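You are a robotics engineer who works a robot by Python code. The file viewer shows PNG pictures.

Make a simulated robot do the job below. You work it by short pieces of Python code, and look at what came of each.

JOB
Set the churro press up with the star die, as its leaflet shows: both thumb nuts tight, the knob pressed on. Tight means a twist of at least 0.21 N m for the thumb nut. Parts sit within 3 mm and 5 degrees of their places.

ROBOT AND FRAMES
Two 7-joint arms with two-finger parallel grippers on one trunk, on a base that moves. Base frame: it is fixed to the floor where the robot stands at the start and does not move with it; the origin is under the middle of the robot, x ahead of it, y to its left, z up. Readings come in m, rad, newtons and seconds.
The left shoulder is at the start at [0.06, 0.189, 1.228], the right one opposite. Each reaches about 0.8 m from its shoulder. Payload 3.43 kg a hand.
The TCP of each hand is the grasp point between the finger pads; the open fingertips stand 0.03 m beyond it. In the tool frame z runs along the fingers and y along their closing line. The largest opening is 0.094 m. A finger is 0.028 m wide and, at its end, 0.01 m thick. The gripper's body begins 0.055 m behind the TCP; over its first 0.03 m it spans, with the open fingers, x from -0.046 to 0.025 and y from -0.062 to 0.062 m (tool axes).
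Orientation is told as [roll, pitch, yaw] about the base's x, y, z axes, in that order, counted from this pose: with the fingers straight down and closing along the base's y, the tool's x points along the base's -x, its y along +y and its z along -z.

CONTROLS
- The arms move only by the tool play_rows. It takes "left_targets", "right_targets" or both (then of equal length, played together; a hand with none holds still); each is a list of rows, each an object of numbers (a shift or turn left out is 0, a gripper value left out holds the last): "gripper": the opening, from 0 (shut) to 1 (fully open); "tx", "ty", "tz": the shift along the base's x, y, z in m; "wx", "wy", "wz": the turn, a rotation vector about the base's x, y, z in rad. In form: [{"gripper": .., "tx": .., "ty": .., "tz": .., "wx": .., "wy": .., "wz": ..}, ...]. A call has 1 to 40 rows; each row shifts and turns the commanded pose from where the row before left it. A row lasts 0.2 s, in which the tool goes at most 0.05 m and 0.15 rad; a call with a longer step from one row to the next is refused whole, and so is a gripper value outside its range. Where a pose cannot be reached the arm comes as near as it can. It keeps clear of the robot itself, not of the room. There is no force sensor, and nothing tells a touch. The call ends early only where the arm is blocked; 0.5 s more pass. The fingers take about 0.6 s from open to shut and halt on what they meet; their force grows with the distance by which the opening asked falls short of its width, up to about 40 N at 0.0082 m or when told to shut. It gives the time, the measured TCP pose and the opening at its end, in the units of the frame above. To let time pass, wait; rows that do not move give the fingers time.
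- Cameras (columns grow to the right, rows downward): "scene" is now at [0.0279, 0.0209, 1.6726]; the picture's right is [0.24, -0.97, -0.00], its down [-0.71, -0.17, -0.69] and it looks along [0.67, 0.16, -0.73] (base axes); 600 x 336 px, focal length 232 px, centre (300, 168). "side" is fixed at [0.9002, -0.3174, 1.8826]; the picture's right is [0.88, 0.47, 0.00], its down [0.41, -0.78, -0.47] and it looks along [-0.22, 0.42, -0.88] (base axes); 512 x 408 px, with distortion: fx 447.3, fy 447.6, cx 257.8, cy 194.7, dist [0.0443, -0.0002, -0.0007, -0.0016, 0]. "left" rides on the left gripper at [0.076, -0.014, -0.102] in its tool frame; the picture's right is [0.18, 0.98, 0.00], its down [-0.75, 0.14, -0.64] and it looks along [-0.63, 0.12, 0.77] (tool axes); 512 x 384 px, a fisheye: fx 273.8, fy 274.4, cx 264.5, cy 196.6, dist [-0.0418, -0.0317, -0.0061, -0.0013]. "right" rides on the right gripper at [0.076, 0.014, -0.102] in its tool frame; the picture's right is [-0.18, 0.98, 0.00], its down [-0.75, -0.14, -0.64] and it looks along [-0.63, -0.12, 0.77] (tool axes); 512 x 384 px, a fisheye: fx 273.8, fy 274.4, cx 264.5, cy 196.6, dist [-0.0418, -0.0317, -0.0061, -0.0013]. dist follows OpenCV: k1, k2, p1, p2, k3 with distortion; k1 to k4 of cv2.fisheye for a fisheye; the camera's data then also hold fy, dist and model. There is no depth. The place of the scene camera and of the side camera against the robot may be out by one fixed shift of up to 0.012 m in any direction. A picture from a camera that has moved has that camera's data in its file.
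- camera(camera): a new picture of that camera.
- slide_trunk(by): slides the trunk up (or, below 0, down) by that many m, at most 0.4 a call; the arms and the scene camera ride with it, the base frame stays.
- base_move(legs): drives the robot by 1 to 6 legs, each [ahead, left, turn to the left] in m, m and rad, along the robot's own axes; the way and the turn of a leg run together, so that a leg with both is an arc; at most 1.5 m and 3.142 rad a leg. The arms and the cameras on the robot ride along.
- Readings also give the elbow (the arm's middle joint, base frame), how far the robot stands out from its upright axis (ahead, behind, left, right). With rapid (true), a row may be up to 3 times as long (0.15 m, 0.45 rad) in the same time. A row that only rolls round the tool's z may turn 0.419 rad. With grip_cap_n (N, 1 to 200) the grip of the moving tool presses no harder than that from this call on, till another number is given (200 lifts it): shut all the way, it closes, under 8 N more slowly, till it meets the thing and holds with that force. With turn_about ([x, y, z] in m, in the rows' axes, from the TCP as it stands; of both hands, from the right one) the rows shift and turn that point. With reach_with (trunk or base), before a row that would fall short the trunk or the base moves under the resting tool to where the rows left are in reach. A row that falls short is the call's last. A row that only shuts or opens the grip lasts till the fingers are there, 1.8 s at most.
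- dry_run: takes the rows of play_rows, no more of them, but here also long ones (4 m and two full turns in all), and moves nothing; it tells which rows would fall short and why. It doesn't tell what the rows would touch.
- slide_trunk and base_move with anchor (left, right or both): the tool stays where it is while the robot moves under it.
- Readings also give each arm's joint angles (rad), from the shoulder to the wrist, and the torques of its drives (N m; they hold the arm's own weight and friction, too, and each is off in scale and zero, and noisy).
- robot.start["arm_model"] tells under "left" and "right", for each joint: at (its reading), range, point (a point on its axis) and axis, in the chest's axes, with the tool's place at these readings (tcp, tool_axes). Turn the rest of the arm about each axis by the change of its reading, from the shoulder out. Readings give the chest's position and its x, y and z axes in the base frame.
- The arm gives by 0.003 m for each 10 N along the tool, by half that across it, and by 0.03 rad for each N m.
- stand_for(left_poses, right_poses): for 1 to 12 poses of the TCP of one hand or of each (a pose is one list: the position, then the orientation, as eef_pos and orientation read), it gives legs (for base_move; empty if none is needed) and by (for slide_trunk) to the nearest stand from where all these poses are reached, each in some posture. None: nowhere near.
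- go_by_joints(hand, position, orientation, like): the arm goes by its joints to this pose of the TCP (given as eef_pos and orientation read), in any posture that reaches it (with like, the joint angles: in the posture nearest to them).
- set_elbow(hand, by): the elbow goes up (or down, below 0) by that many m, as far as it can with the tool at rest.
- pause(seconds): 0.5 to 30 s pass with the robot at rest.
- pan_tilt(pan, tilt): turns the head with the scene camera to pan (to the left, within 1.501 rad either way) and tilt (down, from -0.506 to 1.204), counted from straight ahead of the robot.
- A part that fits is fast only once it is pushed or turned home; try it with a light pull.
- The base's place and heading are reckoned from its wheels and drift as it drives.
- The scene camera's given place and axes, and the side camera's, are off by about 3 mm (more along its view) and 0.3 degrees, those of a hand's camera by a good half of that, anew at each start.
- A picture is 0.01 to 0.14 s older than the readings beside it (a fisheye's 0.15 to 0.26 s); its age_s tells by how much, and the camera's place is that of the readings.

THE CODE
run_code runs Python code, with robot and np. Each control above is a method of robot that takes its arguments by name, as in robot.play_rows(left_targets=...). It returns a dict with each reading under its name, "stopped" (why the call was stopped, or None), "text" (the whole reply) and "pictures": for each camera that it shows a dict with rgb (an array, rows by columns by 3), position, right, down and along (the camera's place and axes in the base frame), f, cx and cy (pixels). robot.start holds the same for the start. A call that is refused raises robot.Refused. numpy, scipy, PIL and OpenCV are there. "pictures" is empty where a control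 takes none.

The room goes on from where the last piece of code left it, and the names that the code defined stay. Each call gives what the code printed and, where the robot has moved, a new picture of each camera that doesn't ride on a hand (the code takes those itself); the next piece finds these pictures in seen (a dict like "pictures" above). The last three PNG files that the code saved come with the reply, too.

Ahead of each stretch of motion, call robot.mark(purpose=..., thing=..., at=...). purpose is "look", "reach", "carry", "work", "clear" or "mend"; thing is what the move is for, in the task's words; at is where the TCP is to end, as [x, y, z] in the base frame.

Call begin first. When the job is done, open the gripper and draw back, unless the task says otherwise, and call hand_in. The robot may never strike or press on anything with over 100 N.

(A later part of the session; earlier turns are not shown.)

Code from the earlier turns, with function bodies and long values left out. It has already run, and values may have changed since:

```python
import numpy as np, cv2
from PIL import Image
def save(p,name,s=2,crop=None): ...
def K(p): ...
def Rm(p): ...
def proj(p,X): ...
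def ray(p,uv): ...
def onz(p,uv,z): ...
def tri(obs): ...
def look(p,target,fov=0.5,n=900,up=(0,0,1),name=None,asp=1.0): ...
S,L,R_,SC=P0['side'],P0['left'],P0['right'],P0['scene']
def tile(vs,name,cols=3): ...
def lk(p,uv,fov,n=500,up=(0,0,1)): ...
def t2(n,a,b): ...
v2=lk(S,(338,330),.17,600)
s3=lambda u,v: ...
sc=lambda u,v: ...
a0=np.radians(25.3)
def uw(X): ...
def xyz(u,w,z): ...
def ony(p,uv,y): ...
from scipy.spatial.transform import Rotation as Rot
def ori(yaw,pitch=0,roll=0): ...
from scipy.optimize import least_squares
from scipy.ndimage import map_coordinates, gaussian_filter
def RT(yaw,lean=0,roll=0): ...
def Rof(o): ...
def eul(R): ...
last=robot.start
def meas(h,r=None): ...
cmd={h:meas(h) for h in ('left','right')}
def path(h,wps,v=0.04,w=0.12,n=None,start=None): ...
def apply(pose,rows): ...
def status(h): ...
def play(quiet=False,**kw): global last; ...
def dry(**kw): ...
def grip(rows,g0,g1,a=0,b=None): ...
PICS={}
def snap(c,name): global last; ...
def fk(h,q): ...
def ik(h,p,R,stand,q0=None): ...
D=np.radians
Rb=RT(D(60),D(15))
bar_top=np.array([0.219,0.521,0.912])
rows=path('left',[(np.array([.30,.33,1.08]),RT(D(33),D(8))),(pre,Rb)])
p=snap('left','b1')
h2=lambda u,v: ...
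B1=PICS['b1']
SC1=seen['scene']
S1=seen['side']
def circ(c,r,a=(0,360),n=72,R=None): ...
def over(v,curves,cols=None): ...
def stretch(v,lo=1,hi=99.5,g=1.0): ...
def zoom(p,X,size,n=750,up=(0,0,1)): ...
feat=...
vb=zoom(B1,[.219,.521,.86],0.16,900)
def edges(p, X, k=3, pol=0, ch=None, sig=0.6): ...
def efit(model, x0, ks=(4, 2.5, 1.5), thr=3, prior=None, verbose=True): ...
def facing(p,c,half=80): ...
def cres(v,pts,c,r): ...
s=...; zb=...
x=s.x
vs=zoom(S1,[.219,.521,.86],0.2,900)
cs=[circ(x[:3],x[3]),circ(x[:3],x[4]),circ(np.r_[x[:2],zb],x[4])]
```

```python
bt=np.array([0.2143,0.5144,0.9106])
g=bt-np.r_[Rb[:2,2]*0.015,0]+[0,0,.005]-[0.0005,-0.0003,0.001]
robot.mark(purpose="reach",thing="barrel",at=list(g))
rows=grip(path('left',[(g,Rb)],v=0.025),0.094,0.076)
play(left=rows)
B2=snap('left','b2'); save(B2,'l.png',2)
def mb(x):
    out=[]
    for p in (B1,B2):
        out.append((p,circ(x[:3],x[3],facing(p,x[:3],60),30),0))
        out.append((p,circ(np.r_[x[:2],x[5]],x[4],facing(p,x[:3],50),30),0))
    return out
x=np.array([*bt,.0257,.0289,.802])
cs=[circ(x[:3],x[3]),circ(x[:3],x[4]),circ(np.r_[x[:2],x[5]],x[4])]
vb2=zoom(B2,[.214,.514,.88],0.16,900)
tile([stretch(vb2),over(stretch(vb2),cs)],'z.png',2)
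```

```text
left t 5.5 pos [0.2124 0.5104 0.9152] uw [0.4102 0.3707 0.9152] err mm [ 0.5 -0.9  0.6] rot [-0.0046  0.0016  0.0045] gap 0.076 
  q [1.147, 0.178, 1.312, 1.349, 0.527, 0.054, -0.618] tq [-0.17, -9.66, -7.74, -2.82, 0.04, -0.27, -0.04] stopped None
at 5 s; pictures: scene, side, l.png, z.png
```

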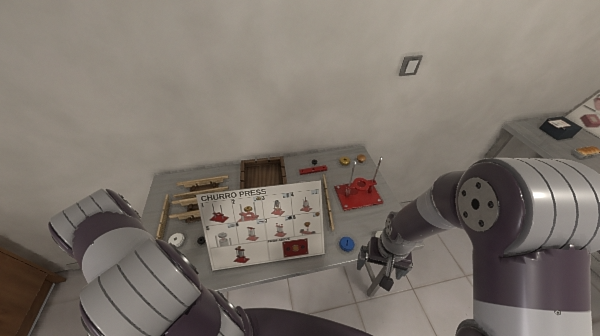

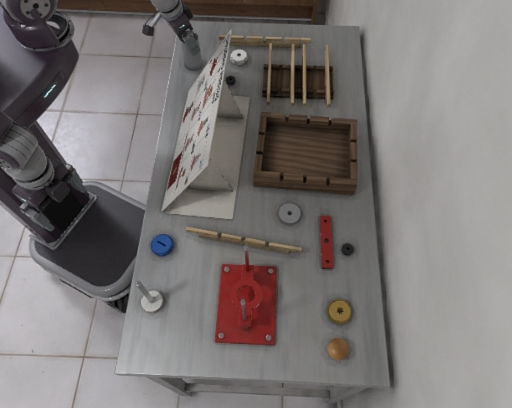

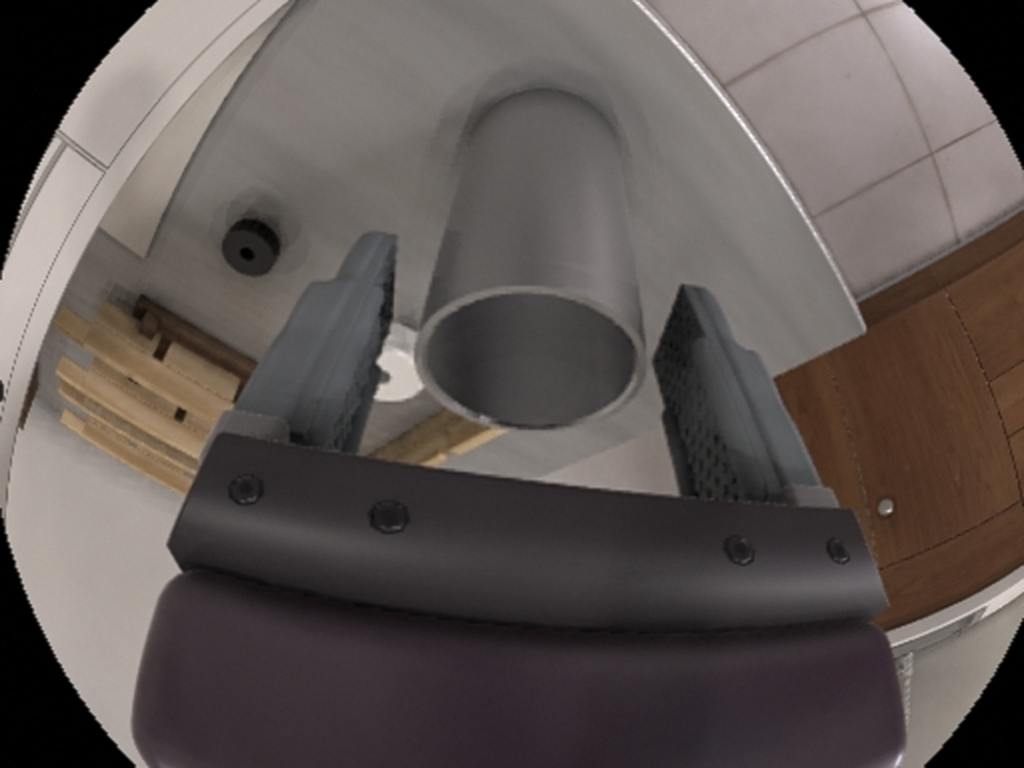

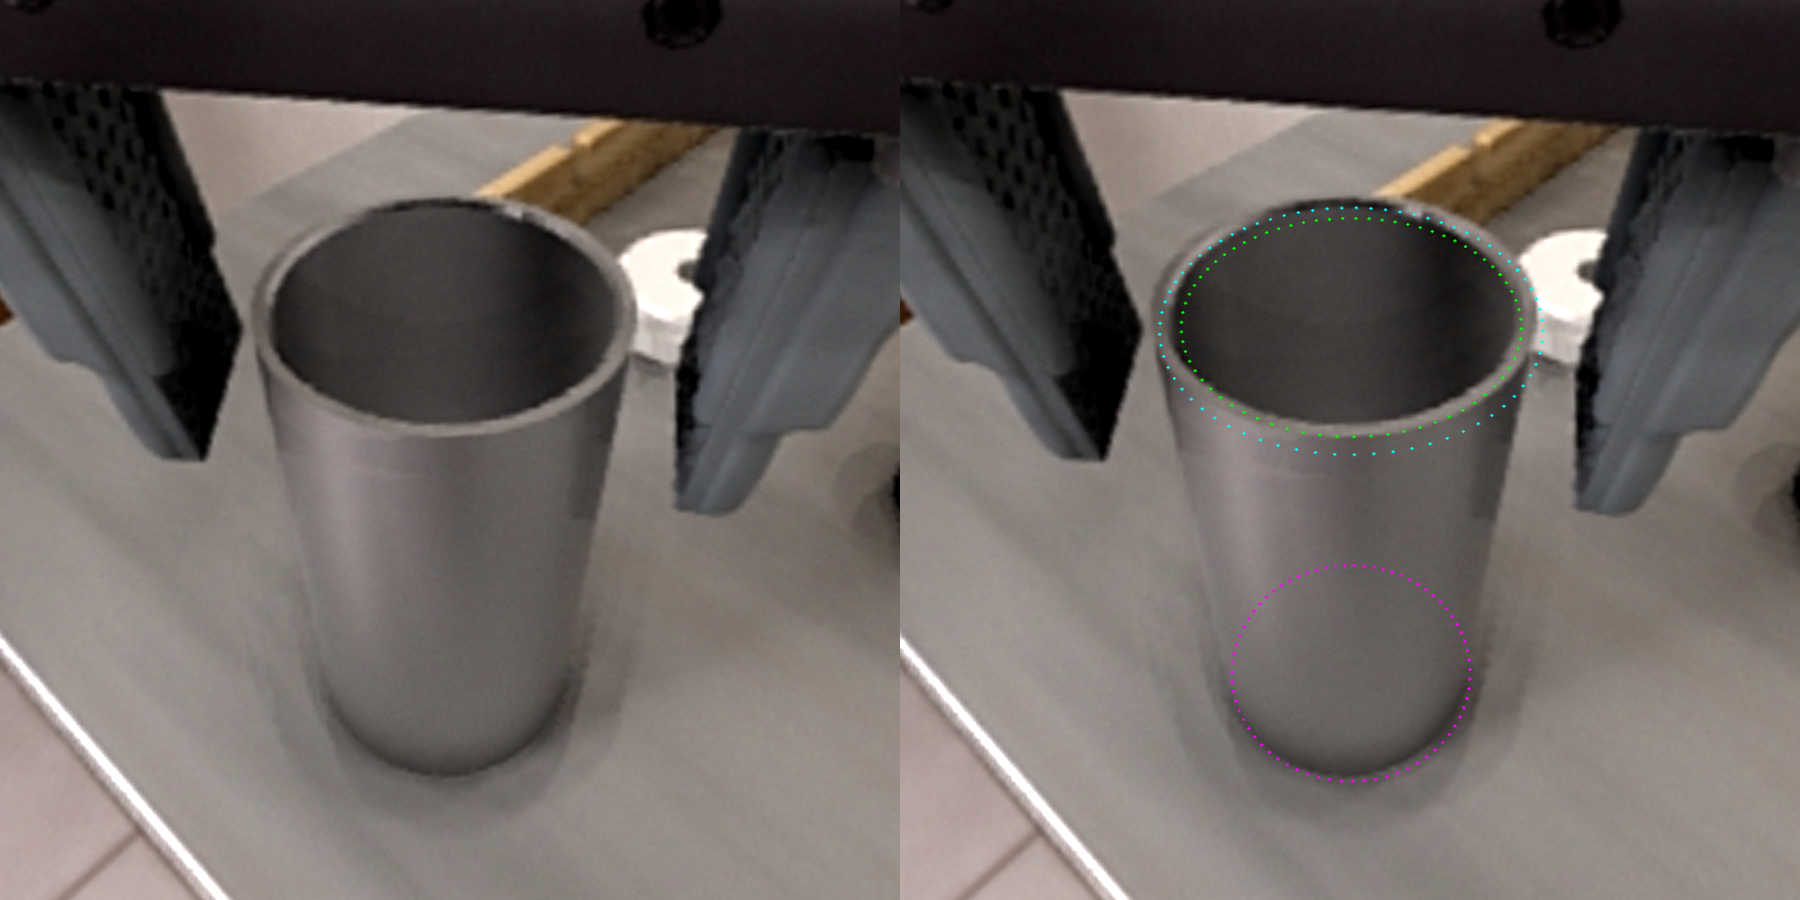

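```python
def mb(x):
    return [(B1,circ(x[:3],x[3]),0),(B1,circ(np.r_[x[:2],x[5]],x[4],facing(B1,x[:3],50),30),0),
            (B2,circ(x[:3],x[3],facing(B2,x[:3],120),60),0),(B2,circ(np.r_[x[:2],x[5]],x[4],facing(B2,x[:3],50),30),0)]
def f(x):
    return np.r_[cres(vb,[(258,335),(620,340),(435,192),(440,490),(310,442),(560,445)],x[:3],x[3]),cres(vb,[(238,335),(430,172),(440,507)],x[:3],x[4]),cres(vb,[(435,748),(345,715),(530,718)],np.r_[x[:2],x[5]],x[4]),
     cres(vb2,[(271,320),(616,320),(445,423),(445,208),(320,390),(570,388)],x[:3],x[3]),cres(vb2,[(251,320),(637,320),(445,440),(445,197)],x[:3],x[4]),cres(vb2,[(445,776),(350,730),(545,730)],np.r_[x[:2],x[5]],x[4])]*1e3
s=least_squares(f,x); print(s.x,np.round(s.fun,1)); x=s.x
tp,tR=meas('left'); print('top in tool',tR.T@(x[:3]-tp),'bot',tR.T@(np.r_[x[:2],x[5]]-tp))
def chest(r): 
    return np.array(r['chest position']),np.array(r['chest axes']).T
def fkw(h,r=None):
    r=r or last; o,C=chest(r); p,R,pts=fk(h,r[h+'_joint angles']); return o+C@p,C@R,pts@C.T+o
pf,Rf,_=fkw('left'); print('fk',pf,tp,Rot.from_matrix(Rf@cmd['left'][1].T).as_rotvec(), last['chest position'],last['robot x, y, heading'])
print(tri([(B1,h2(313,165)),(B2,h2(247,254))]),tri([(B1,h2(216,179)),(B2,h2(146,258))]))
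# finger model overlay
def tool_pts(p,X): return p['tcp'][0]+np.asarray(X)@p['tcp'][1].T
def rect(y,z0=-.03,z1=.03,hw=.014):
    c=np.array([[-hw,y,z0],[-hw,y,z1],[hw,y,z1],[hw,y,z0]]); return np.concatenate([np.linspace(c[i],c[i+1],20) for i in range(3)])
v=look(B2,tool_pts(B2,[0,0,.01]),1.1,1200,up=-B2['tcp'][1][:,0])
Image.fromarray(over(stretch(v),[tool_pts(B2,rect(.038)),tool_pts(B2,rect(-.038))])['rgb']).save('z.png')
```

```text
[0.2127 0.5118 0.9152 0.0249 0.0279 0.8092] [-0.2  1.3 -0.4  0.3 -0.5  0.3 -0.4  0.5 -0.1 -0.   0.2  0.4  0.6 -0.4 -0.3 -0.4  0.1 -0.5  0.5 -0.4 -0.2 -0.1 -0.2  0.  -0.2]
top in tool [-0.0013  0.0005  0.0003] bot [0.0256 0.0006 0.1029]
fk [0.2106 0.5122 0.9173] [0.2124 0.5104 0.9152] [-0.0064 -0.001   0.0042] [0.001, 0.0027, 1.2289] [0.0019, -0.0008, 0.001]
(array([0.3552, 0.5025, 0.8201]), [array([0.7, 0.6]), array([-1. , -0.7])]) (array([0.4413, 0.4801, 0.8035]), [array([0.2, 0.3]), array([-0.3, -0.3])])
at 5 s; pictures: z.png
```

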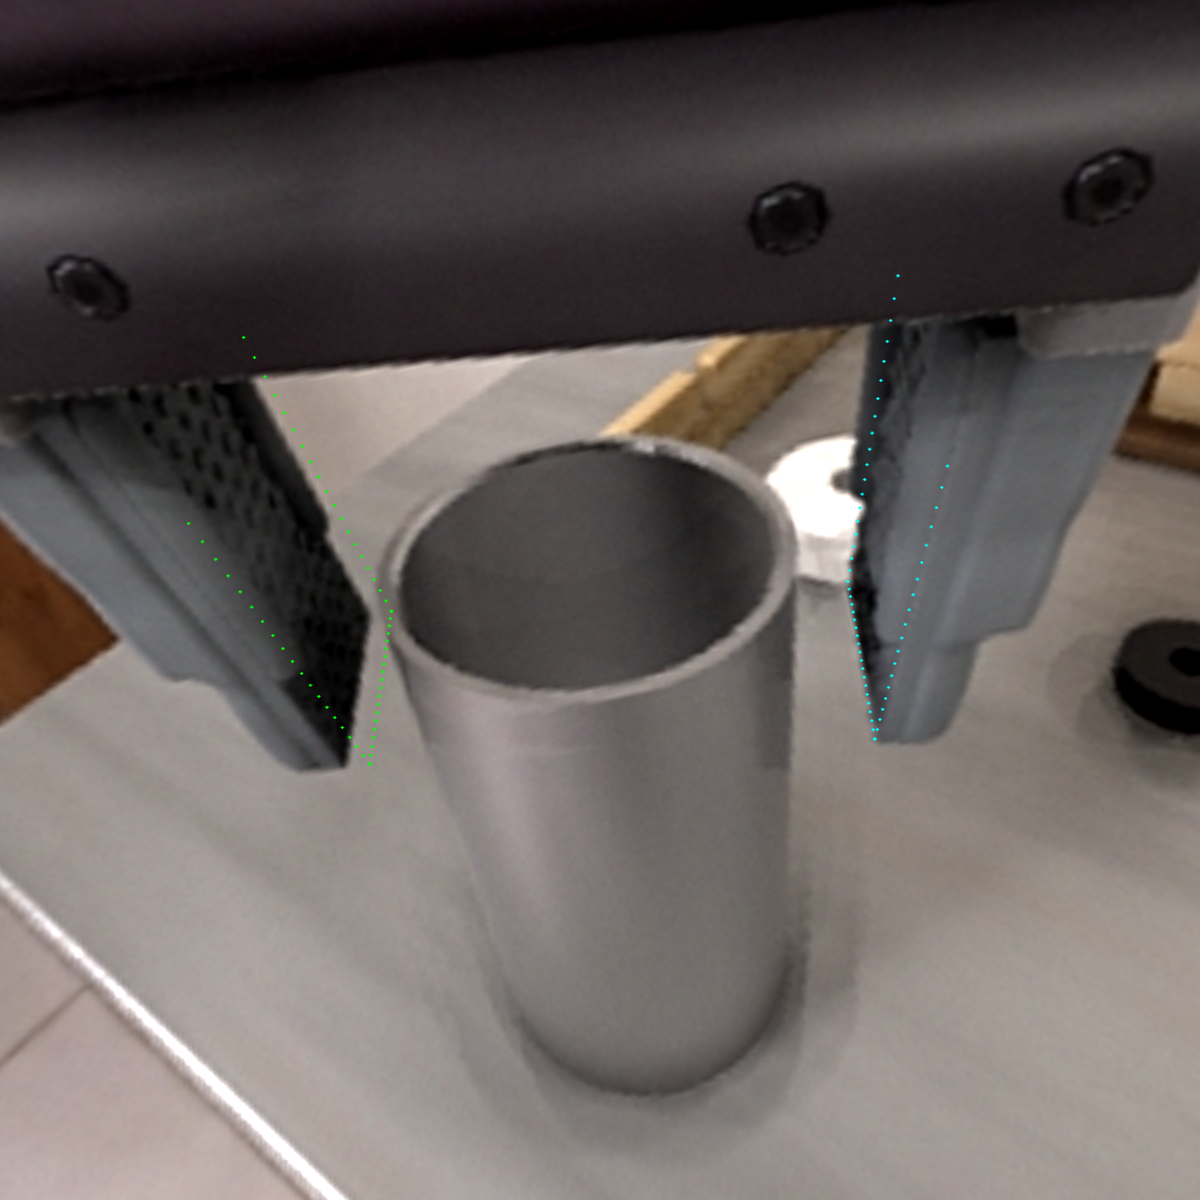

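```python
play(left=[dict(gripper=0.0)],grip_cap_n=25)
B3=snap('left','b3')
p0=cmd['left'][0]
wait=np.array([0.42,0.15,1.215]); Rw=RT(D(-10),D(15))
rows=path('left',[(p0+[0,0,.06],Rb),(np.array([.27,.42,1.14]),RT(D(42),D(15))),(np.array([.36,.29,1.21]),RT(D(15),D(15))),(wait,Rw)])
print(len(rows)); dry(left=rows)
pp=cmd['left']
for r in rows:
    pp=apply(pp,[r]); q=uw(pp[0]); print(np.round(q,3),'bottom over leaflet',round(q[2]-.11-min(1.064,0.805+(q[0]+.03-.394)*1.5),3))
save(B3,'l.png',2)
```

```text
left t 6.4 pos [0.2126 0.5106 0.9149] uw [0.4104 0.3708 0.9149] err mm [ 0.7 -0.7  0.3] rot [-0.0004 -0.0031  0.004 ] gap 0.0572 
  q [1.145, 0.164, 1.335, 1.333, 0.531, 0.054, -0.621] tq [-0.33, -9.3, -7.75, -2.24, -0.06, -0.06, -0.01] stopped None
18
every row is in reach
[0.41  0.372 0.926] bottom over leaflet -0.058
[0.41  0.372 0.955] bottom over leaflet -0.029
[0.41  0.371 0.989] bottom over leaflet 0.005
[0.411 0.36  1.023] bottom over leaflet 0.037
[0.414 0.342 1.057] bottom over leaflet 0.067
[0.417 0.318 1.088] bottom over leaflet 0.094
[0.42  0.292 1.116] bottom over leaflet 0.117
[0.423 0.266 1.139] bottom over leaflet 0.135
[0.428 0.239 1.159] bottom over leaflet 0.148
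[0.434 0.207 1.177] bottom over leaflet 0.157
[0.441 0.173 1.194] bottom over leaflet 0.163
[0.447 0.138 1.205] bottom over leaflet 0.166
[0.45  0.104 1.21 ] bottom over leaflet 0.167
[0.451 0.069 1.212] bottom over leaflet 0.167
[0.45  0.034 1.214] bottom over leaflet 0.17
[ 0.448 -0.003  1.215] bottom over leaflet 0.174
[ 0.445 -0.033  1.215] bottom over leaflet 0.178
[ 0.444 -0.044  1.215] bottom over leaflet 0.18
at 6 s; pictures: scene, side, l.png
```

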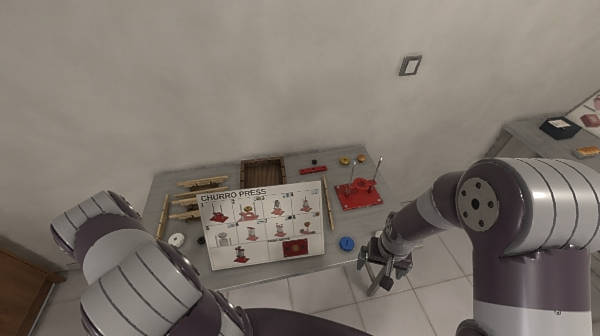

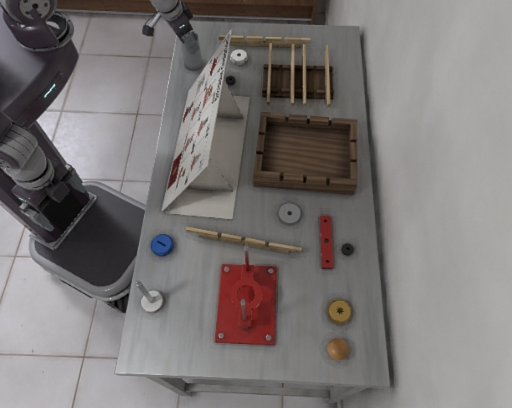

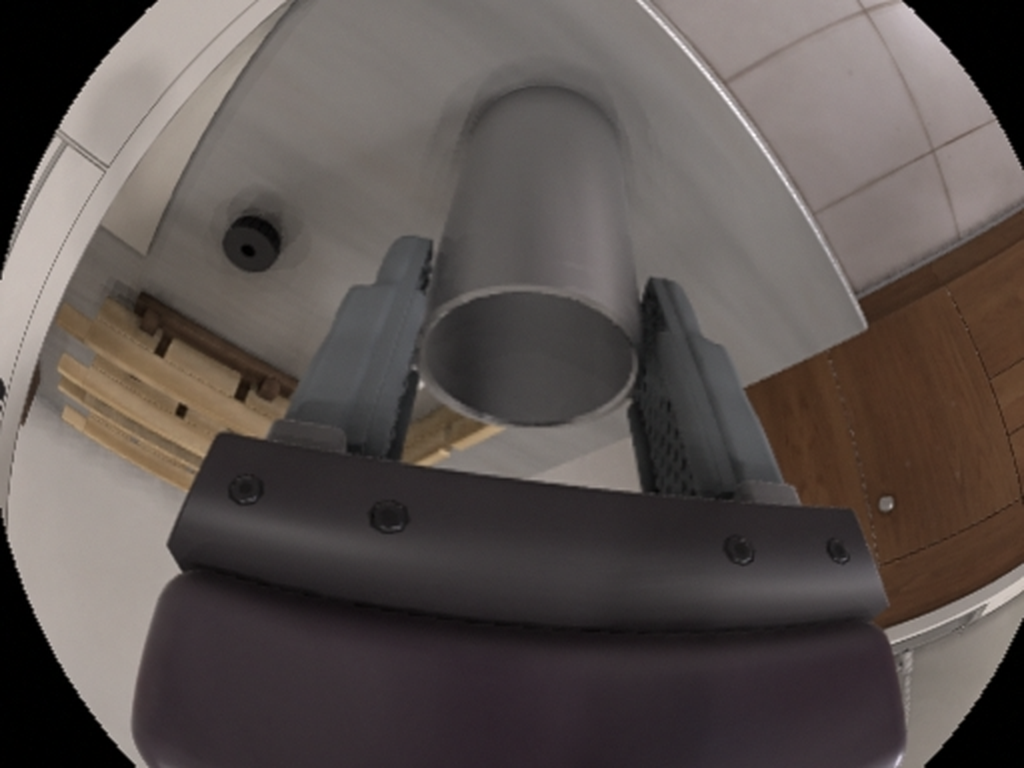

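```python
robot.mark(purpose="carry",thing="barrel",at=list(wait))
play(left=rows)
B4=snap('left','b4'); save(B4,'l.png',2)
print(last['stands out'],last['chest position'],last['left_elbow'])
```

```text
left t 10.5 pos [0.419  0.1474 1.2142] uw [ 0.4418 -0.0458  1.2142] err mm [-1.  -2.6 -0.8] rot [-0.0019  0.0001 -0.001 ] gap 0.0572 
  q [-0.106, -0.061, 0.319, 1.915, 0.03, 0.705, -0.089] tq [0.19, -7.93, -8.7, -6.43, 0.1, -0.68, -0.04] stopped None
[0.45, 0.23, 0.261, 0.266] [0.0013, 0.0003, 1.2354] [0.1276, 0.1821, 1.5386]
at 10 s; pictures: scene, side, l.png
```

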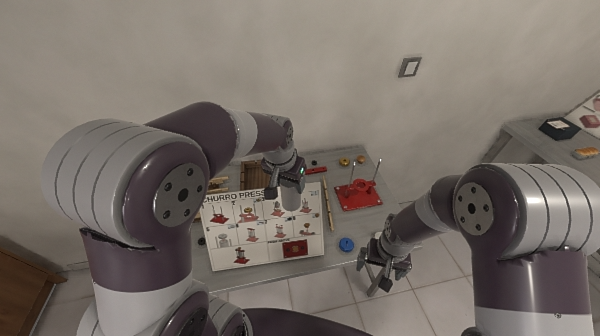

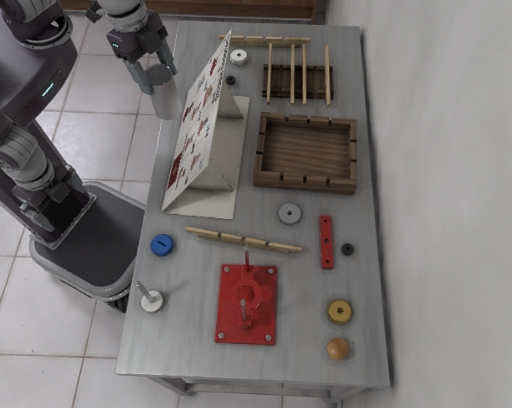

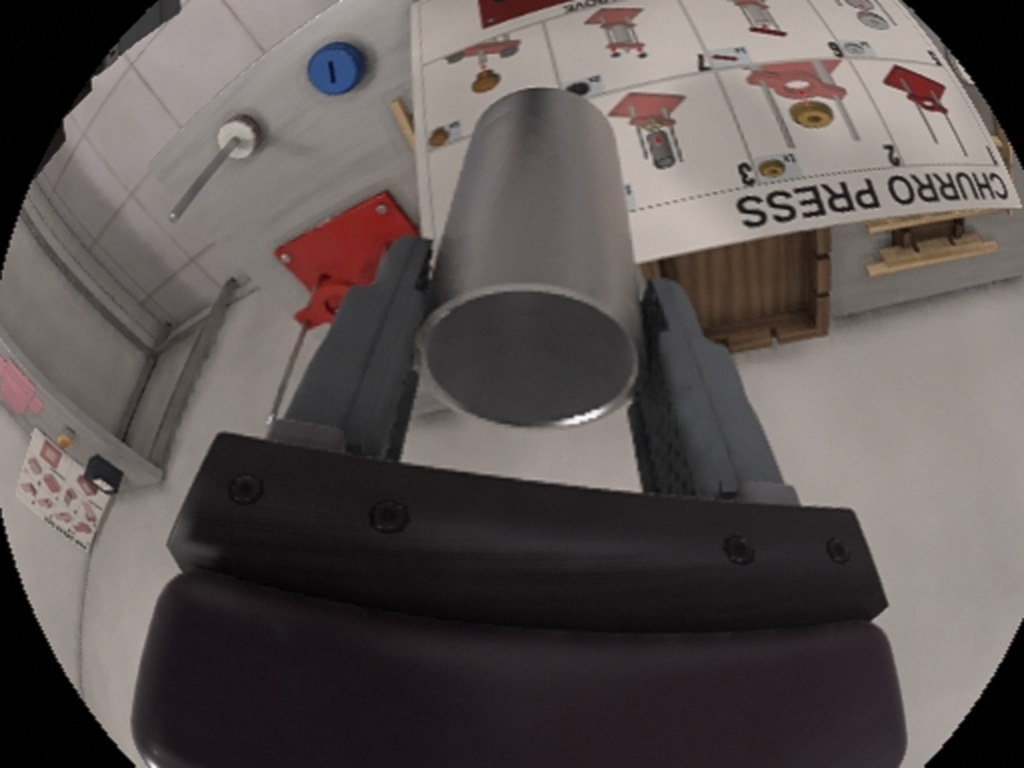

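```python
def leg(target):
    x,y,h=last['robot x, y, heading']; th=target[2]-h
    d=Rot.from_euler('z',-h).as_matrix()[:2,:2]@(np.array(target[:2])-[x,y])
    V=np.eye(2) if abs(th)<1e-6 else np.array([[np.sin(th),-(1-np.cos(th))],[1-np.cos(th),np.sin(th)]])/th
    a=np.linalg.solve(V,d); return [float(a[0]),float(a[1]),float(th)]
def drive(target,**kw):
    global last
    b0=last['robot x, y, heading']
    last=robot.base_move(legs=[leg(target)],**kw); b1=last['robot x, y, heading']
    print(last['text'])
    for h in cmd: cmd[h]=meas(h)
S2=(*xyz(.228,-.113,0)[:2],a0-D(10))
print(S2,leg(S2))
robot.mark(purpose="reach",thing="star die",at=list(xyz(.85,-.403,.84)))
drive(S2)
R1=snap('right','r1'); B5=snap('left','b5'); save(R1,'r.png',2); save(B5,'l.png',2)
```

```text
(np.float64(0.25442225988541023), np.float64(-0.004723735259388087), np.float64(0.26703537555513246)) [0.2504716066972795, -0.037740983668385415, 0.26603537555513246]
time_s: 12.8
left_eef_pos: [0.6227, 0.2543, 1.2131]
left_orientation: [-0.003, -0.261, 0.099]
left_finger_gap: 0.0572
left_joint angles: [-0.106, -0.059, 0.319, 1.913, 0.03, 0.705, -0.089]
left_joint torques: [-0.31, -9.06, -9.03, -6.21, 0.0, -0.59, 0.03]
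left_elbow: [0.3284, 0.2071, 1.537]
right_eef_pos: [0.6075, -0.0415, 1.0377]
right_orientation: [0.0, 0.003, 0.277]
right_finger_gap: 0.0939
right_joint angles: [-0.209, 0.148, 0.557, 2.121, 0.0, 0.316, 0.209]
right_joint torques: [-0.48, -7.89, -10.39, -2.58, -0.11, 0.0, 0.04]
right_elbow: [0.5002, -0.0968, 1.4913]
trunk travel left (down, up): [-0.807, 0.183]
robot x, y, heading: [0.2603, -0.0017, 0.28]
stands out: [0.452, 0.265, 0.261, 0.266]
chest position: [0.2599, 0.0003, 1.2351]
chest axes: [[0.9624, 0.2716, -0.0025], [-0.2716, 0.9624, -0.0001], [0.0024, 0.0008, 1.0]]
head pan, tilt: [0.237, 0.812]
at 13 s; pictures: scene, side, r.png, l.png
```

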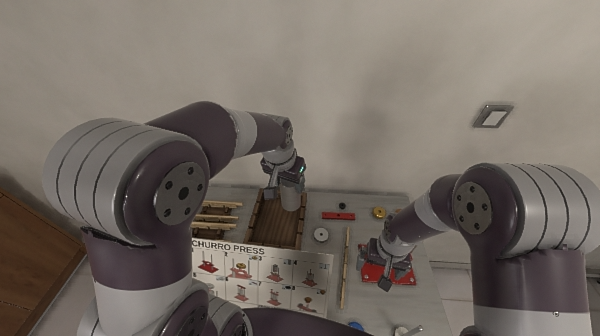

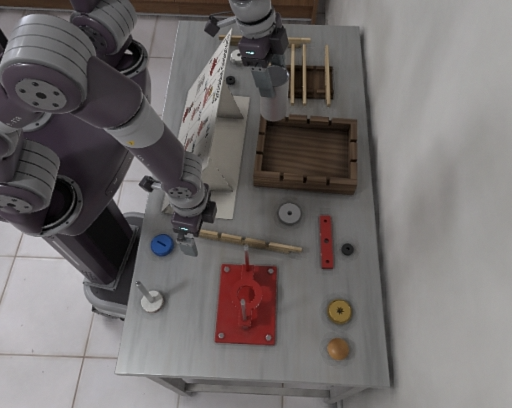

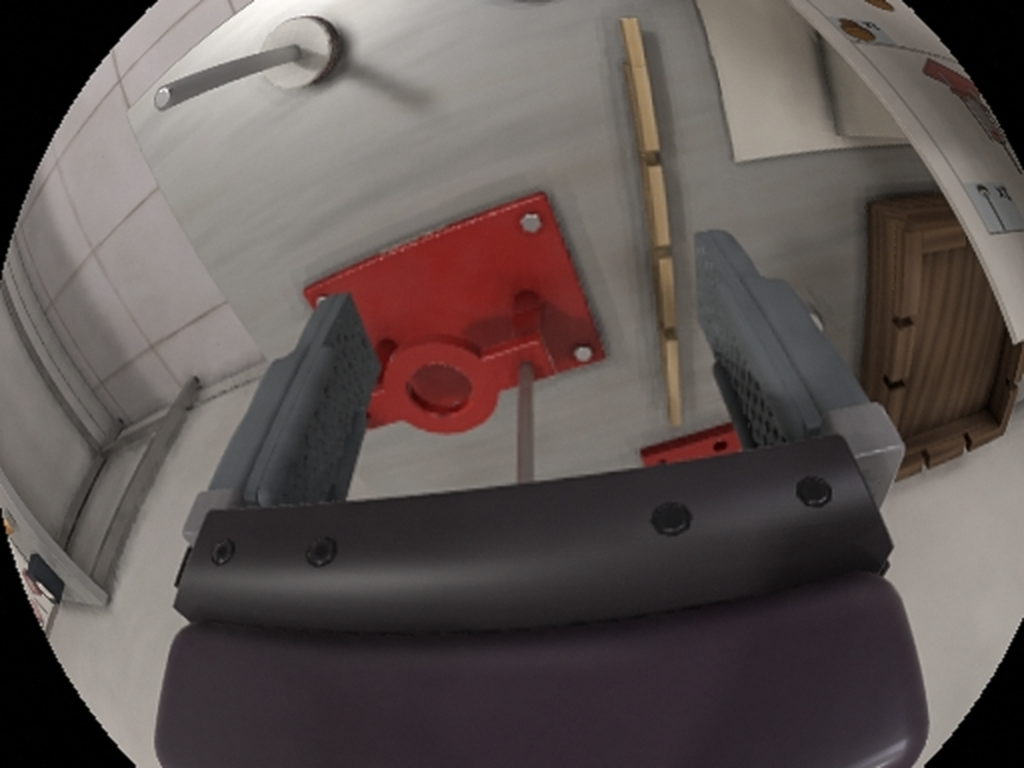

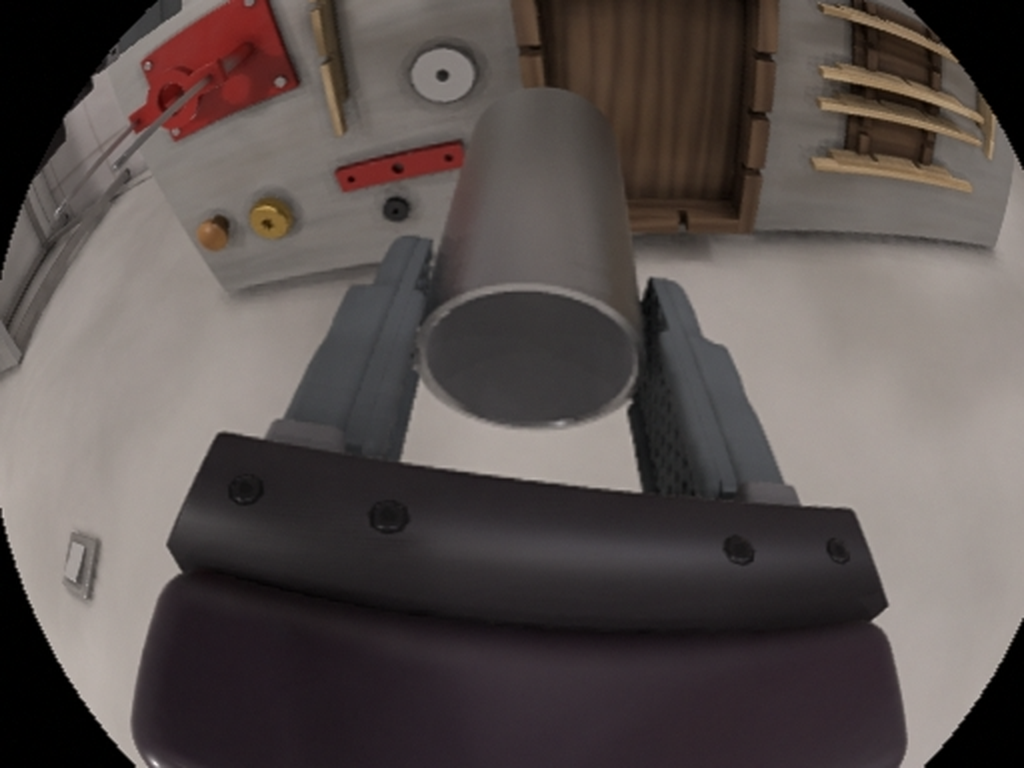

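```python
st=xyz(.634,-.391,.88)
va=zoom(R1,st-[0,0,.03],0.22,900); vb=zoom(B5,st+[0,0,.02],0.30,900); vc=zoom(S,st,0.28,900); vd=zoom(B5,xyz(.83,-.33,.81),0.42,900)
tile([va,vb,vc,vd],'z.png',2)
```

```text
at 13 s; pictures: z.png
```

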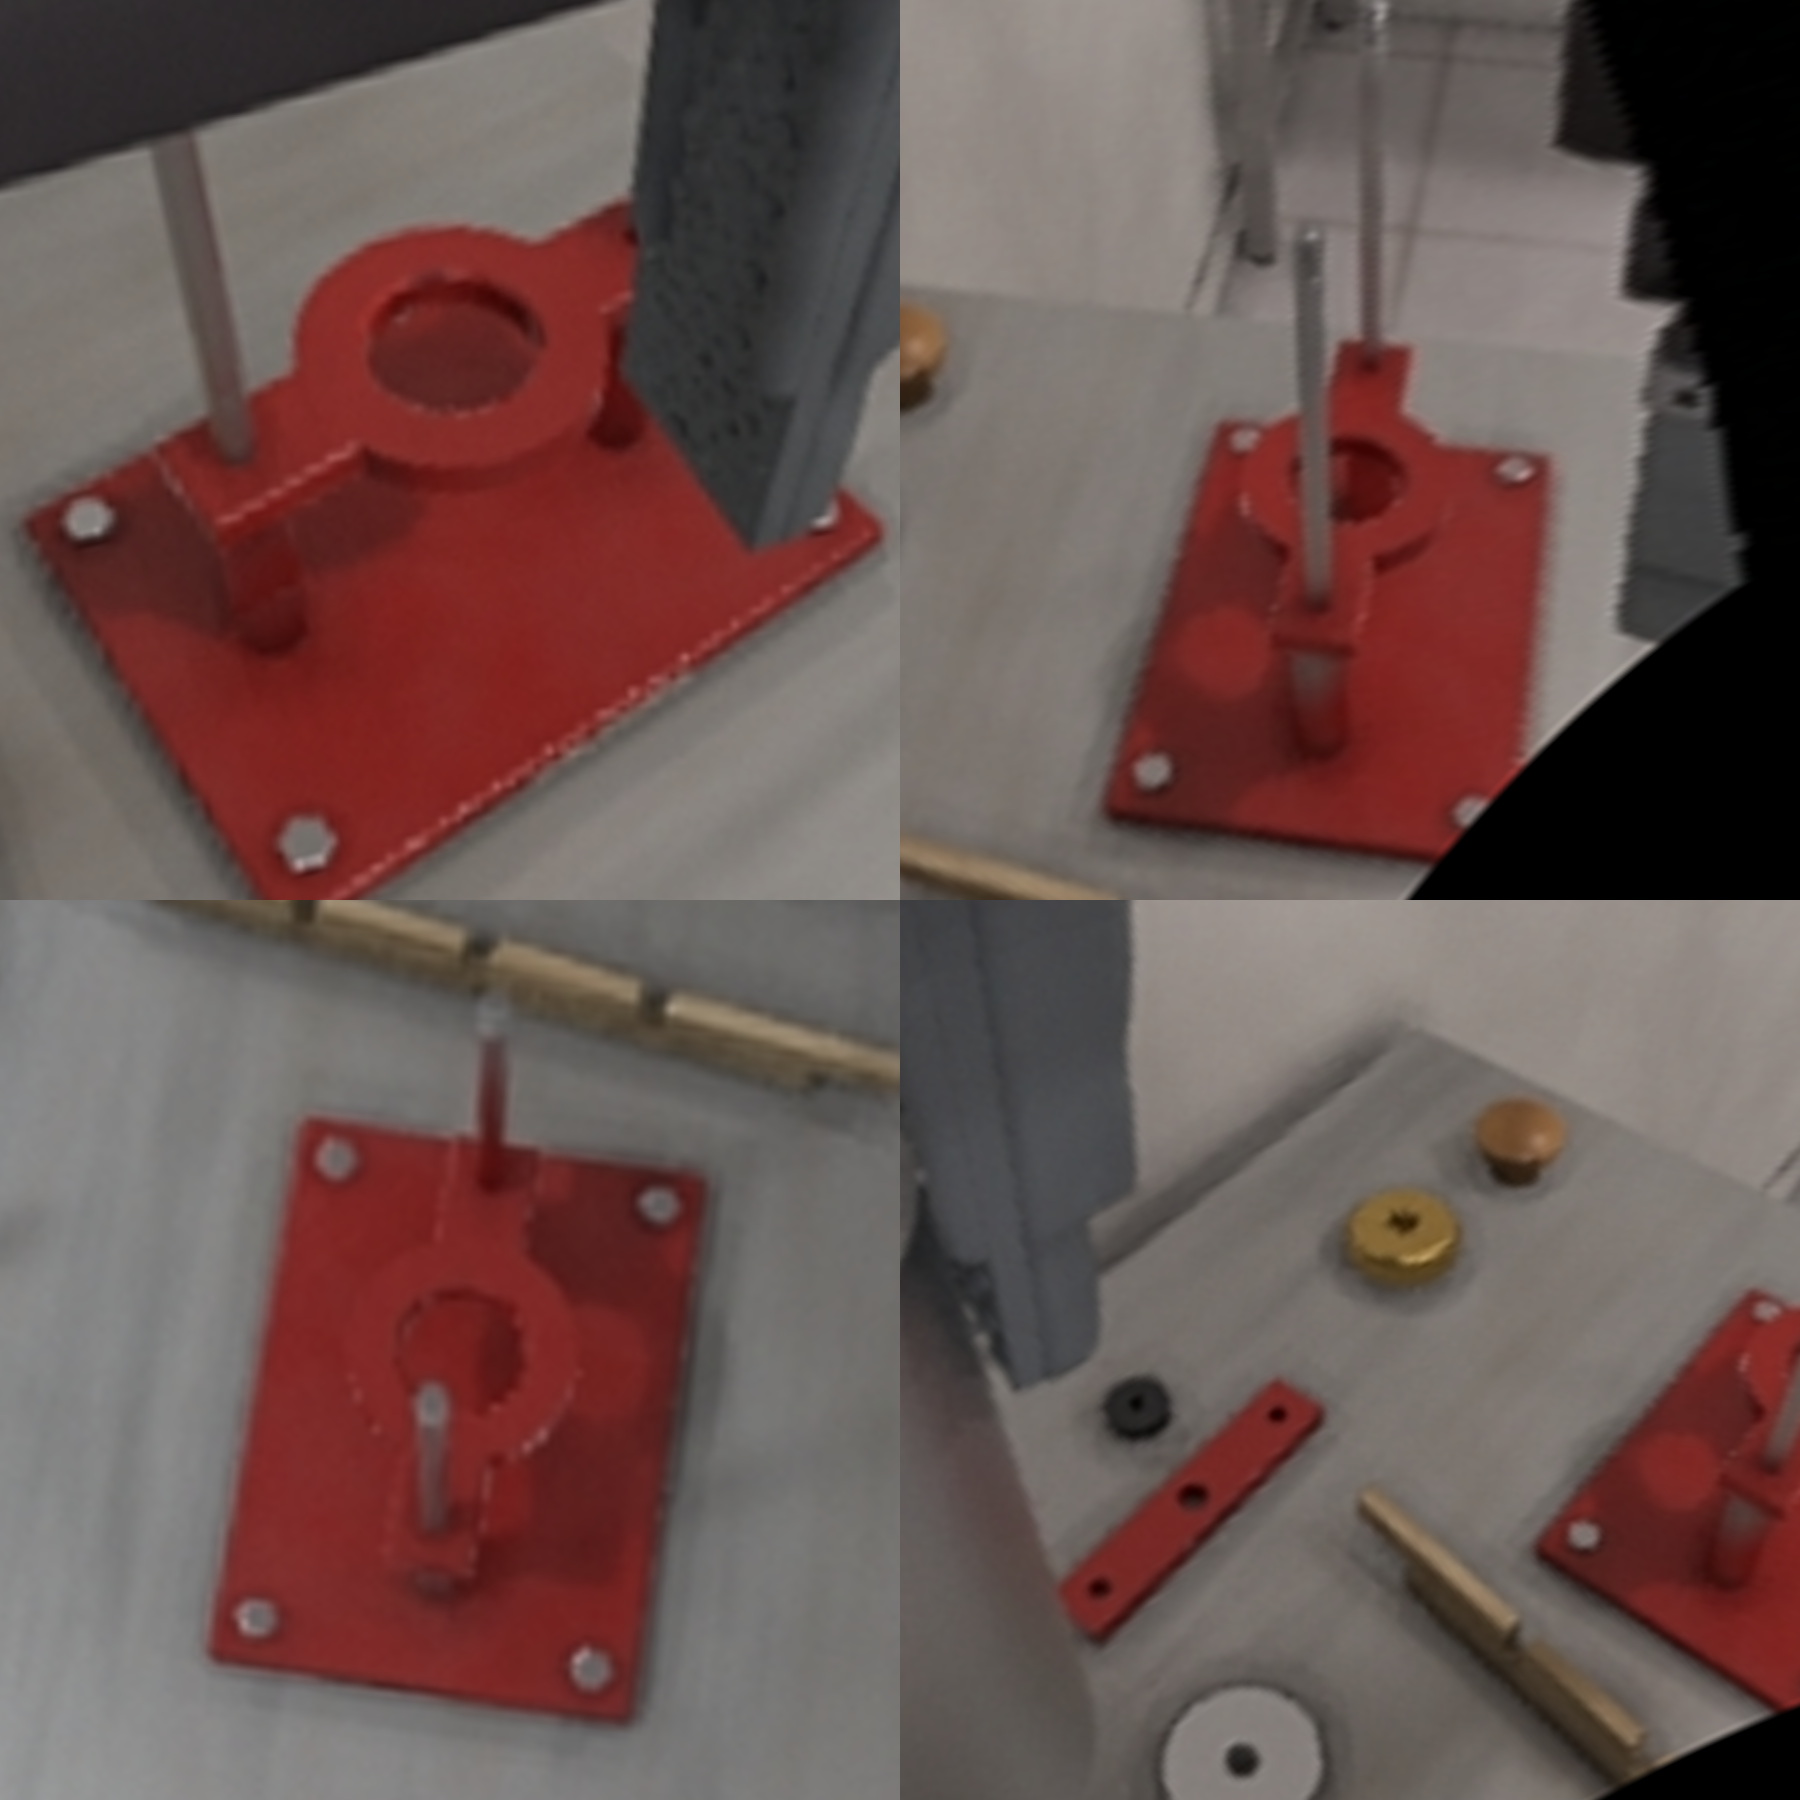

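```python
def raw(p,v,uv): return proj(p,v['position']+ray(v,uv))
OBS=[] # (picname, point, rawuv, sigma)
PICS['S']=S; CAMOF={'S':'side','r1':'right','b5':'left'}
def add(pn,v,d,off=(0,0),sig=0.4):
    for k,uv in d.items(): OBS.append((pn,k,raw(PICS[pn],v,(uv[0]-off[0],uv[1]-off[1])) if v is not None else np.array(uv,float),sig))
add('r1',va,dict(boltFL=(89,520),boltNL=(306,842),ring=(454,345),rodLb=(236,449)))
add('r1',None,dict(ptip=h2(163,98),pbase=h2(293,53),lbaseR=h2(735,161),bar2=h2(720,446)),sig=.6)
add('b5',vb,dict(boltFL=(1153,770),boltFR=(1246,437),boltNR=(1516,467),rodLt=(1310,238),rodRt=(1377,8),rodLb=(1317,598),rodRb=(1372,362),ring=(1349,479)),(900,0))
add('b5',vd,dict(die=(1403,1222),knob=(1520,1130),nutR=(1137,1403),bar2=(1278,1414),bar0=(1193,1496),bar1=(1100,1588),cap=(1242,1760),tc=(1407,1026)),(900,900))
add('S',vc,dict(boltNL=(336,1157),boltFL=(659,1205),boltNR=(257,1616),boltFR=(591,1667),ring=(460,1353),rodLt=(493,1008),rodRt=(433,1398),rodLb=(491,1178),rodRb=(435,1520)),(0,900))
add('S',v2,dict(die=(225,180),knob=(377,404)))
v3=lk(S,(320,230),.24,600)
add('S',v3,dict(cap=(110,259),bar1=(311,242),bar0=(347,345),bar2=(384,449),nutR=(468,349)))
add('S',None,dict(ptip=s3(413,850),pbase=s3(455,902),lbaseR=s3(697,657),tc=s3(1168,1158)),sig=.6)
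def adj(p,dt,dr,mt=None,mr=None):
    q=dict(p); R=Rm(p); pos=p['position'].copy()
    if mt is not None:
        tR=p['tcp'][1]; pos=pos+tR@mt; R=R@Rot.from_rotvec(tR@mr).as_matrix().T
    Q=Rot.from_rotvec(dr).as_matrix()
    c=p['tcp'][0] if 'tcp' in p else pos
    q['position']=c+Q@(pos-c)+dt; R=R@Q.T
    q['right'],q['down'],q['along']=R
    return q
MOUNT={'left':np.zeros(6),'right':np.zeros(6)}
def bundle(OBS,extra=None,verbose=True):
    pn=sorted({o[0] for o in OBS}); cnt={}
    for o in OBS: cnt.setdefault(o[1],[]).append(o)
    pts=[k for k in cnt if len({o[0] for o in cnt[k]})>1]
    X0=[tri([(PICS[o[0]],o[2]) for o in cnt[k]])[0] for k in pts]
    def unpack(x):
        m={'left':x[:6],'right':x[6:12]}; C={}
        for i,n in enumerate(pn):
            d=x[12+6*i:18+6*i]; c=CAMOF[n]
            C[n]=adj(PICS[n],d[:3],d[3:],*( (m[c][:3],m[c][3:]) if c in m else ()))
        return m,C,dict(zip(pts,x[12+6*len(pn):].reshape(-1,3)))
    use=[o for o in OBS if o[1] in pts]
    def f(x):
        m,C,X=unpack(x); r=[]
        for n in pn:
            oo=[o for o in use if o[0]==n]
            if oo: r.append(((proj(C[n],np.array([X[o[1]] for o in oo]))-np.array([o[2] for o in oo]))/np.array([o[3] for o in oo])[:,None]).ravel())
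        for c in m: r.append((m[c]-MOUNT[c])/np.array([.0012]*3+[.002]*3))
        for i,n in enumerate(pn):
            r.append(x[12+6*i:18+6*i]/(np.array([.0005]*3+[.002]*3) if CAMOF[n] in m else np.array([.012]*3+[.012]*3)))
        if extra: r.append(extra(X))
        return np.concatenate(r)
    s=least_squares(f,np.r_[np.zeros(12+6*len(pn)),np.ravel(X0)],x_scale=1e-3,loss='soft_l1')
    m,C,X=unpack(s.x)
    if verbose:
        print('mount',{k:np.round(v*1e3,1) for k,v in m.items()})
        for i,n in enumerate(pn): print(n,np.round(s.x[12+6*i:18+6*i]*1e3,1))
        for k in pts: print(k,X[k],uw(X[k]),[(o[0],np.round(proj(C[o[0]],X[k])-o[2],1).tolist()) for o in cnt[k]])
    return m,C,X
def ex(X):
    b=[X[k][2] for k in ('boltFL','boltFR','boltNL','boltNR')]
    return np.r_[(b-np.mean(b))/3e-4,(X['rodLt']-X['rodLb'])[:2]/5e-4,(X['rodRt']-X['rodRb'])[:2]/5e-4,((X['rodLb']+X['rodRb'])/2-X['ring'])/5e-4,(X['rodLt'][2]-X['rodRt'][2])/5e-4,(X['ptip']-X['pbase'])[:2]/5e-4,(X['bar1'][2]-X['bar2'][2])/3e-4,(X['bar1'][2]-X['bar0'][2])/3e-4]
m,C,X=bundle(OBS,ex)
```

```text
mount {'left': array([-0.8, -0. ,  0.3, -0.3, -0.1, -1.1]), 'right': array([ 0.9,  0.2, -0.1, -0. , -0.1,  0.6])}
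S [-0.  -0.6  0.8 -1.3 -2.3  5.7]
b5 [ 0.1  0.  -0.   0.1  0.1  1.2]
r1 [-0.1 -0.   0.   0.1 -0.3 -0.6]
boltFL [0.7593 0.0117 0.8131] [ 0.6915 -0.3139  0.8131] [('r1', [0.2, -0.1]), ('b5', [-0.5, 0.3]), ('S', [-0.2, -0.1])]
boltNL [ 0.661  -0.0358  0.8131] [ 0.5823 -0.3149  0.8131] [('r1', [-0.0, -0.1]), ('S', [0.2, 0.0])]
ring [ 0.7443 -0.0842  0.8842] [ 0.637  -0.3942  0.8842] [('r1', [0.3, 0.3]), ('b5', [-0.5, 0.6]), ('S', [-0.0, -0.6])]
rodLb [ 0.721  -0.0335  0.8861] [ 0.6375 -0.3384  0.8861] [('r1', [-0.2, -0.4]), ('b5', [-0.1, -0.0]), ('S', [-0.0, 0.1])]
ptip [ 0.545  -0.1896  0.9592] [ 0.4116 -0.4043  0.9592] [('r1', [-0.1, -0.2]), ('S', [0.3, -0.0])]
pbase [ 0.5449 -0.1896  0.8192] [ 0.4116 -0.4043  0.8192] [('r1', [-0.0, 0.1]), ('S', [0.1, 0.1])]
lbaseR [0.6017 0.0938 0.8016] [ 0.5841 -0.1724  0.8016] [('r1', [0.0, 0.0]), ('S', [-0.0, 0.0])]
bar2 [0.8724 0.1033 0.8092] [ 0.8329 -0.2794  0.8092] [('r1', [-28.4, 7.4]), ('b5', [0.5, -0.2]), ('S', [-0.1, -0.1])]
boltFR [ 0.8286 -0.1318  0.8131] [ 0.6928 -0.4732  0.8131] [('b5', [0.1, -0.0]), ('S', [-0.0, 0.1])]
boltNR [ 0.7297 -0.1795  0.8131] [ 0.583  -0.4741  0.8131] [('b5', [0.3, 0.2]), ('S', [-0.2, 0.1])]
rodLt [ 0.7208 -0.0337  1.0313] [ 0.6373 -0.3385  1.0313] [('b5', [0.1, -0.1]), ('S', [0.5, -0.0])]
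rodRt [ 0.7686 -0.134   1.0312] [ 0.6376 -0.4496  1.0312] [('b5', [0.0, 0.2]), ('S', [-0.2, 0.0])]
rodRb [ 0.7686 -0.1341  0.8844] [ 0.6376 -0.4497  0.8844] [('b5', [0.4, -0.3]), ('S', [-0.2, 0.3])]
die [0.9494 0.0015 0.8193] [ 0.859  -0.4044  0.8193] [('b5', [-0.0, -0.0]), ('S', [0.0, -0.0])]
knob [ 0.9795 -0.0812  0.8252] [ 0.8508 -0.492   0.8252] [('b5', [0.1, 0.1]), ('S', [-0.1, 0.0])]
nutR [0.9042 0.1581 0.8119] [ 0.8851 -0.2435  0.8119] [('b5', [0.1, 0.1]), ('S', [-0.1, 0.1])]
bar0 [0.848  0.1525 0.8092] [ 0.8318 -0.2245  0.8092] [('b5', [-0.0, -0.1]), ('S', [0.1, -0.0])]
bar1 [0.8224 0.203  0.8092] [ 0.8302 -0.1679  0.8092] [('b5', [0.0, 0.0]), ('S', [-0.0, 0.0])]
cap [0.7294 0.1782 0.8106] [ 0.7356 -0.1506  0.8106] [('b5', [-0.1, -0.1]), ('S', [0.2, -0.1])]
tc [ 1.1177 -0.0884  0.7947] [ 0.9728 -0.5576  0.7947] [('b5', [-0.4, -0.5]), ('S', [2.7, -0.3])]
at 13 s; pictures: none, as the robot has not moved
```

```python
OBS=[(o[0],'bar0',o[2],o[3]) if (o[0],o[1])==('r1','bar2') else o for o in OBS]
def ontool(p,uv,axis,val):
    tp,tR=p['tcp']; o=tR.T@(p['position']-tp); d=tR.T@ray(p,uv); return o+d*(val-o[axis])/d[axis]
print('gap .076')
for q in [(397,234),(365,234),(335,280),(308,284),(232,410),(290,420),(683,285),(708,287),(733,343),(752,350),(815,485)]:
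    print(q,ontool(B2,h2(*q),0,.014))
for q in [(218,433),(855,510),(168,545),(887,605)]: print(q,ontool(B2,h2(*q),2,-.055),ontool(B2,h2(*q),0,.025),ontool(B2,h2(*q),0,.018))
wd=np.array([.3327,.603,.819])
vw=zoom(B1,wd-[0,0,.008],.08,900); vbl=zoom(L,[.481,-.056,.812],.08,900); vbr=zoom(R_,[.481,-.056,.812],.08,900); vy=zoom(B5,X['die']-[0,0,.008],.08,900)
tile([stretch(vw),stretch(vbl,1,99.5,.7),stretch(vbr,1,99.5,.7),stretch(vy)],'z.png',2)
```

```text
gap .076
(397, 234) [ 0.014  -0.0385  0.0318]
(365, 234) [ 0.014  -0.0471  0.0295]
(335, 280) [ 0.014  -0.0472  0.0029]
(308, 284) [ 0.014  -0.053  -0.0002]
(232, 410) [ 0.014  -0.0528 -0.0433]
(290, 420) [ 0.014  -0.0416 -0.0432]
(683, 285) [0.014  0.0426 0.0301]
(708, 287) [0.014  0.0514 0.0326]
(733, 343) [0.014  0.0498 0.0032]
(752, 350) [0.014  0.055  0.0018]
(815, 485) [ 0.014   0.0548 -0.0431]
(218, 433) [ 0.0209 -0.0487 -0.055 ] [ 0.025  -0.0461 -0.0586] [ 0.018  -0.0505 -0.0525]
(855, 510) [ 0.0206  0.0553 -0.055 ] [ 0.025   0.0499 -0.0588] [ 0.018   0.0585 -0.0527]
(168, 545) [-0.0183 -0.0732 -0.055 ] [ 0.025  -0.0458 -0.0774] [ 0.018  -0.0503 -0.0738]
(887, 605) [-0.0189  0.1024 -0.055 ] [ 0.025   0.0491 -0.0775] [ 0.018   0.0576 -0.0739]
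at 13 s; pictures: z.png
```

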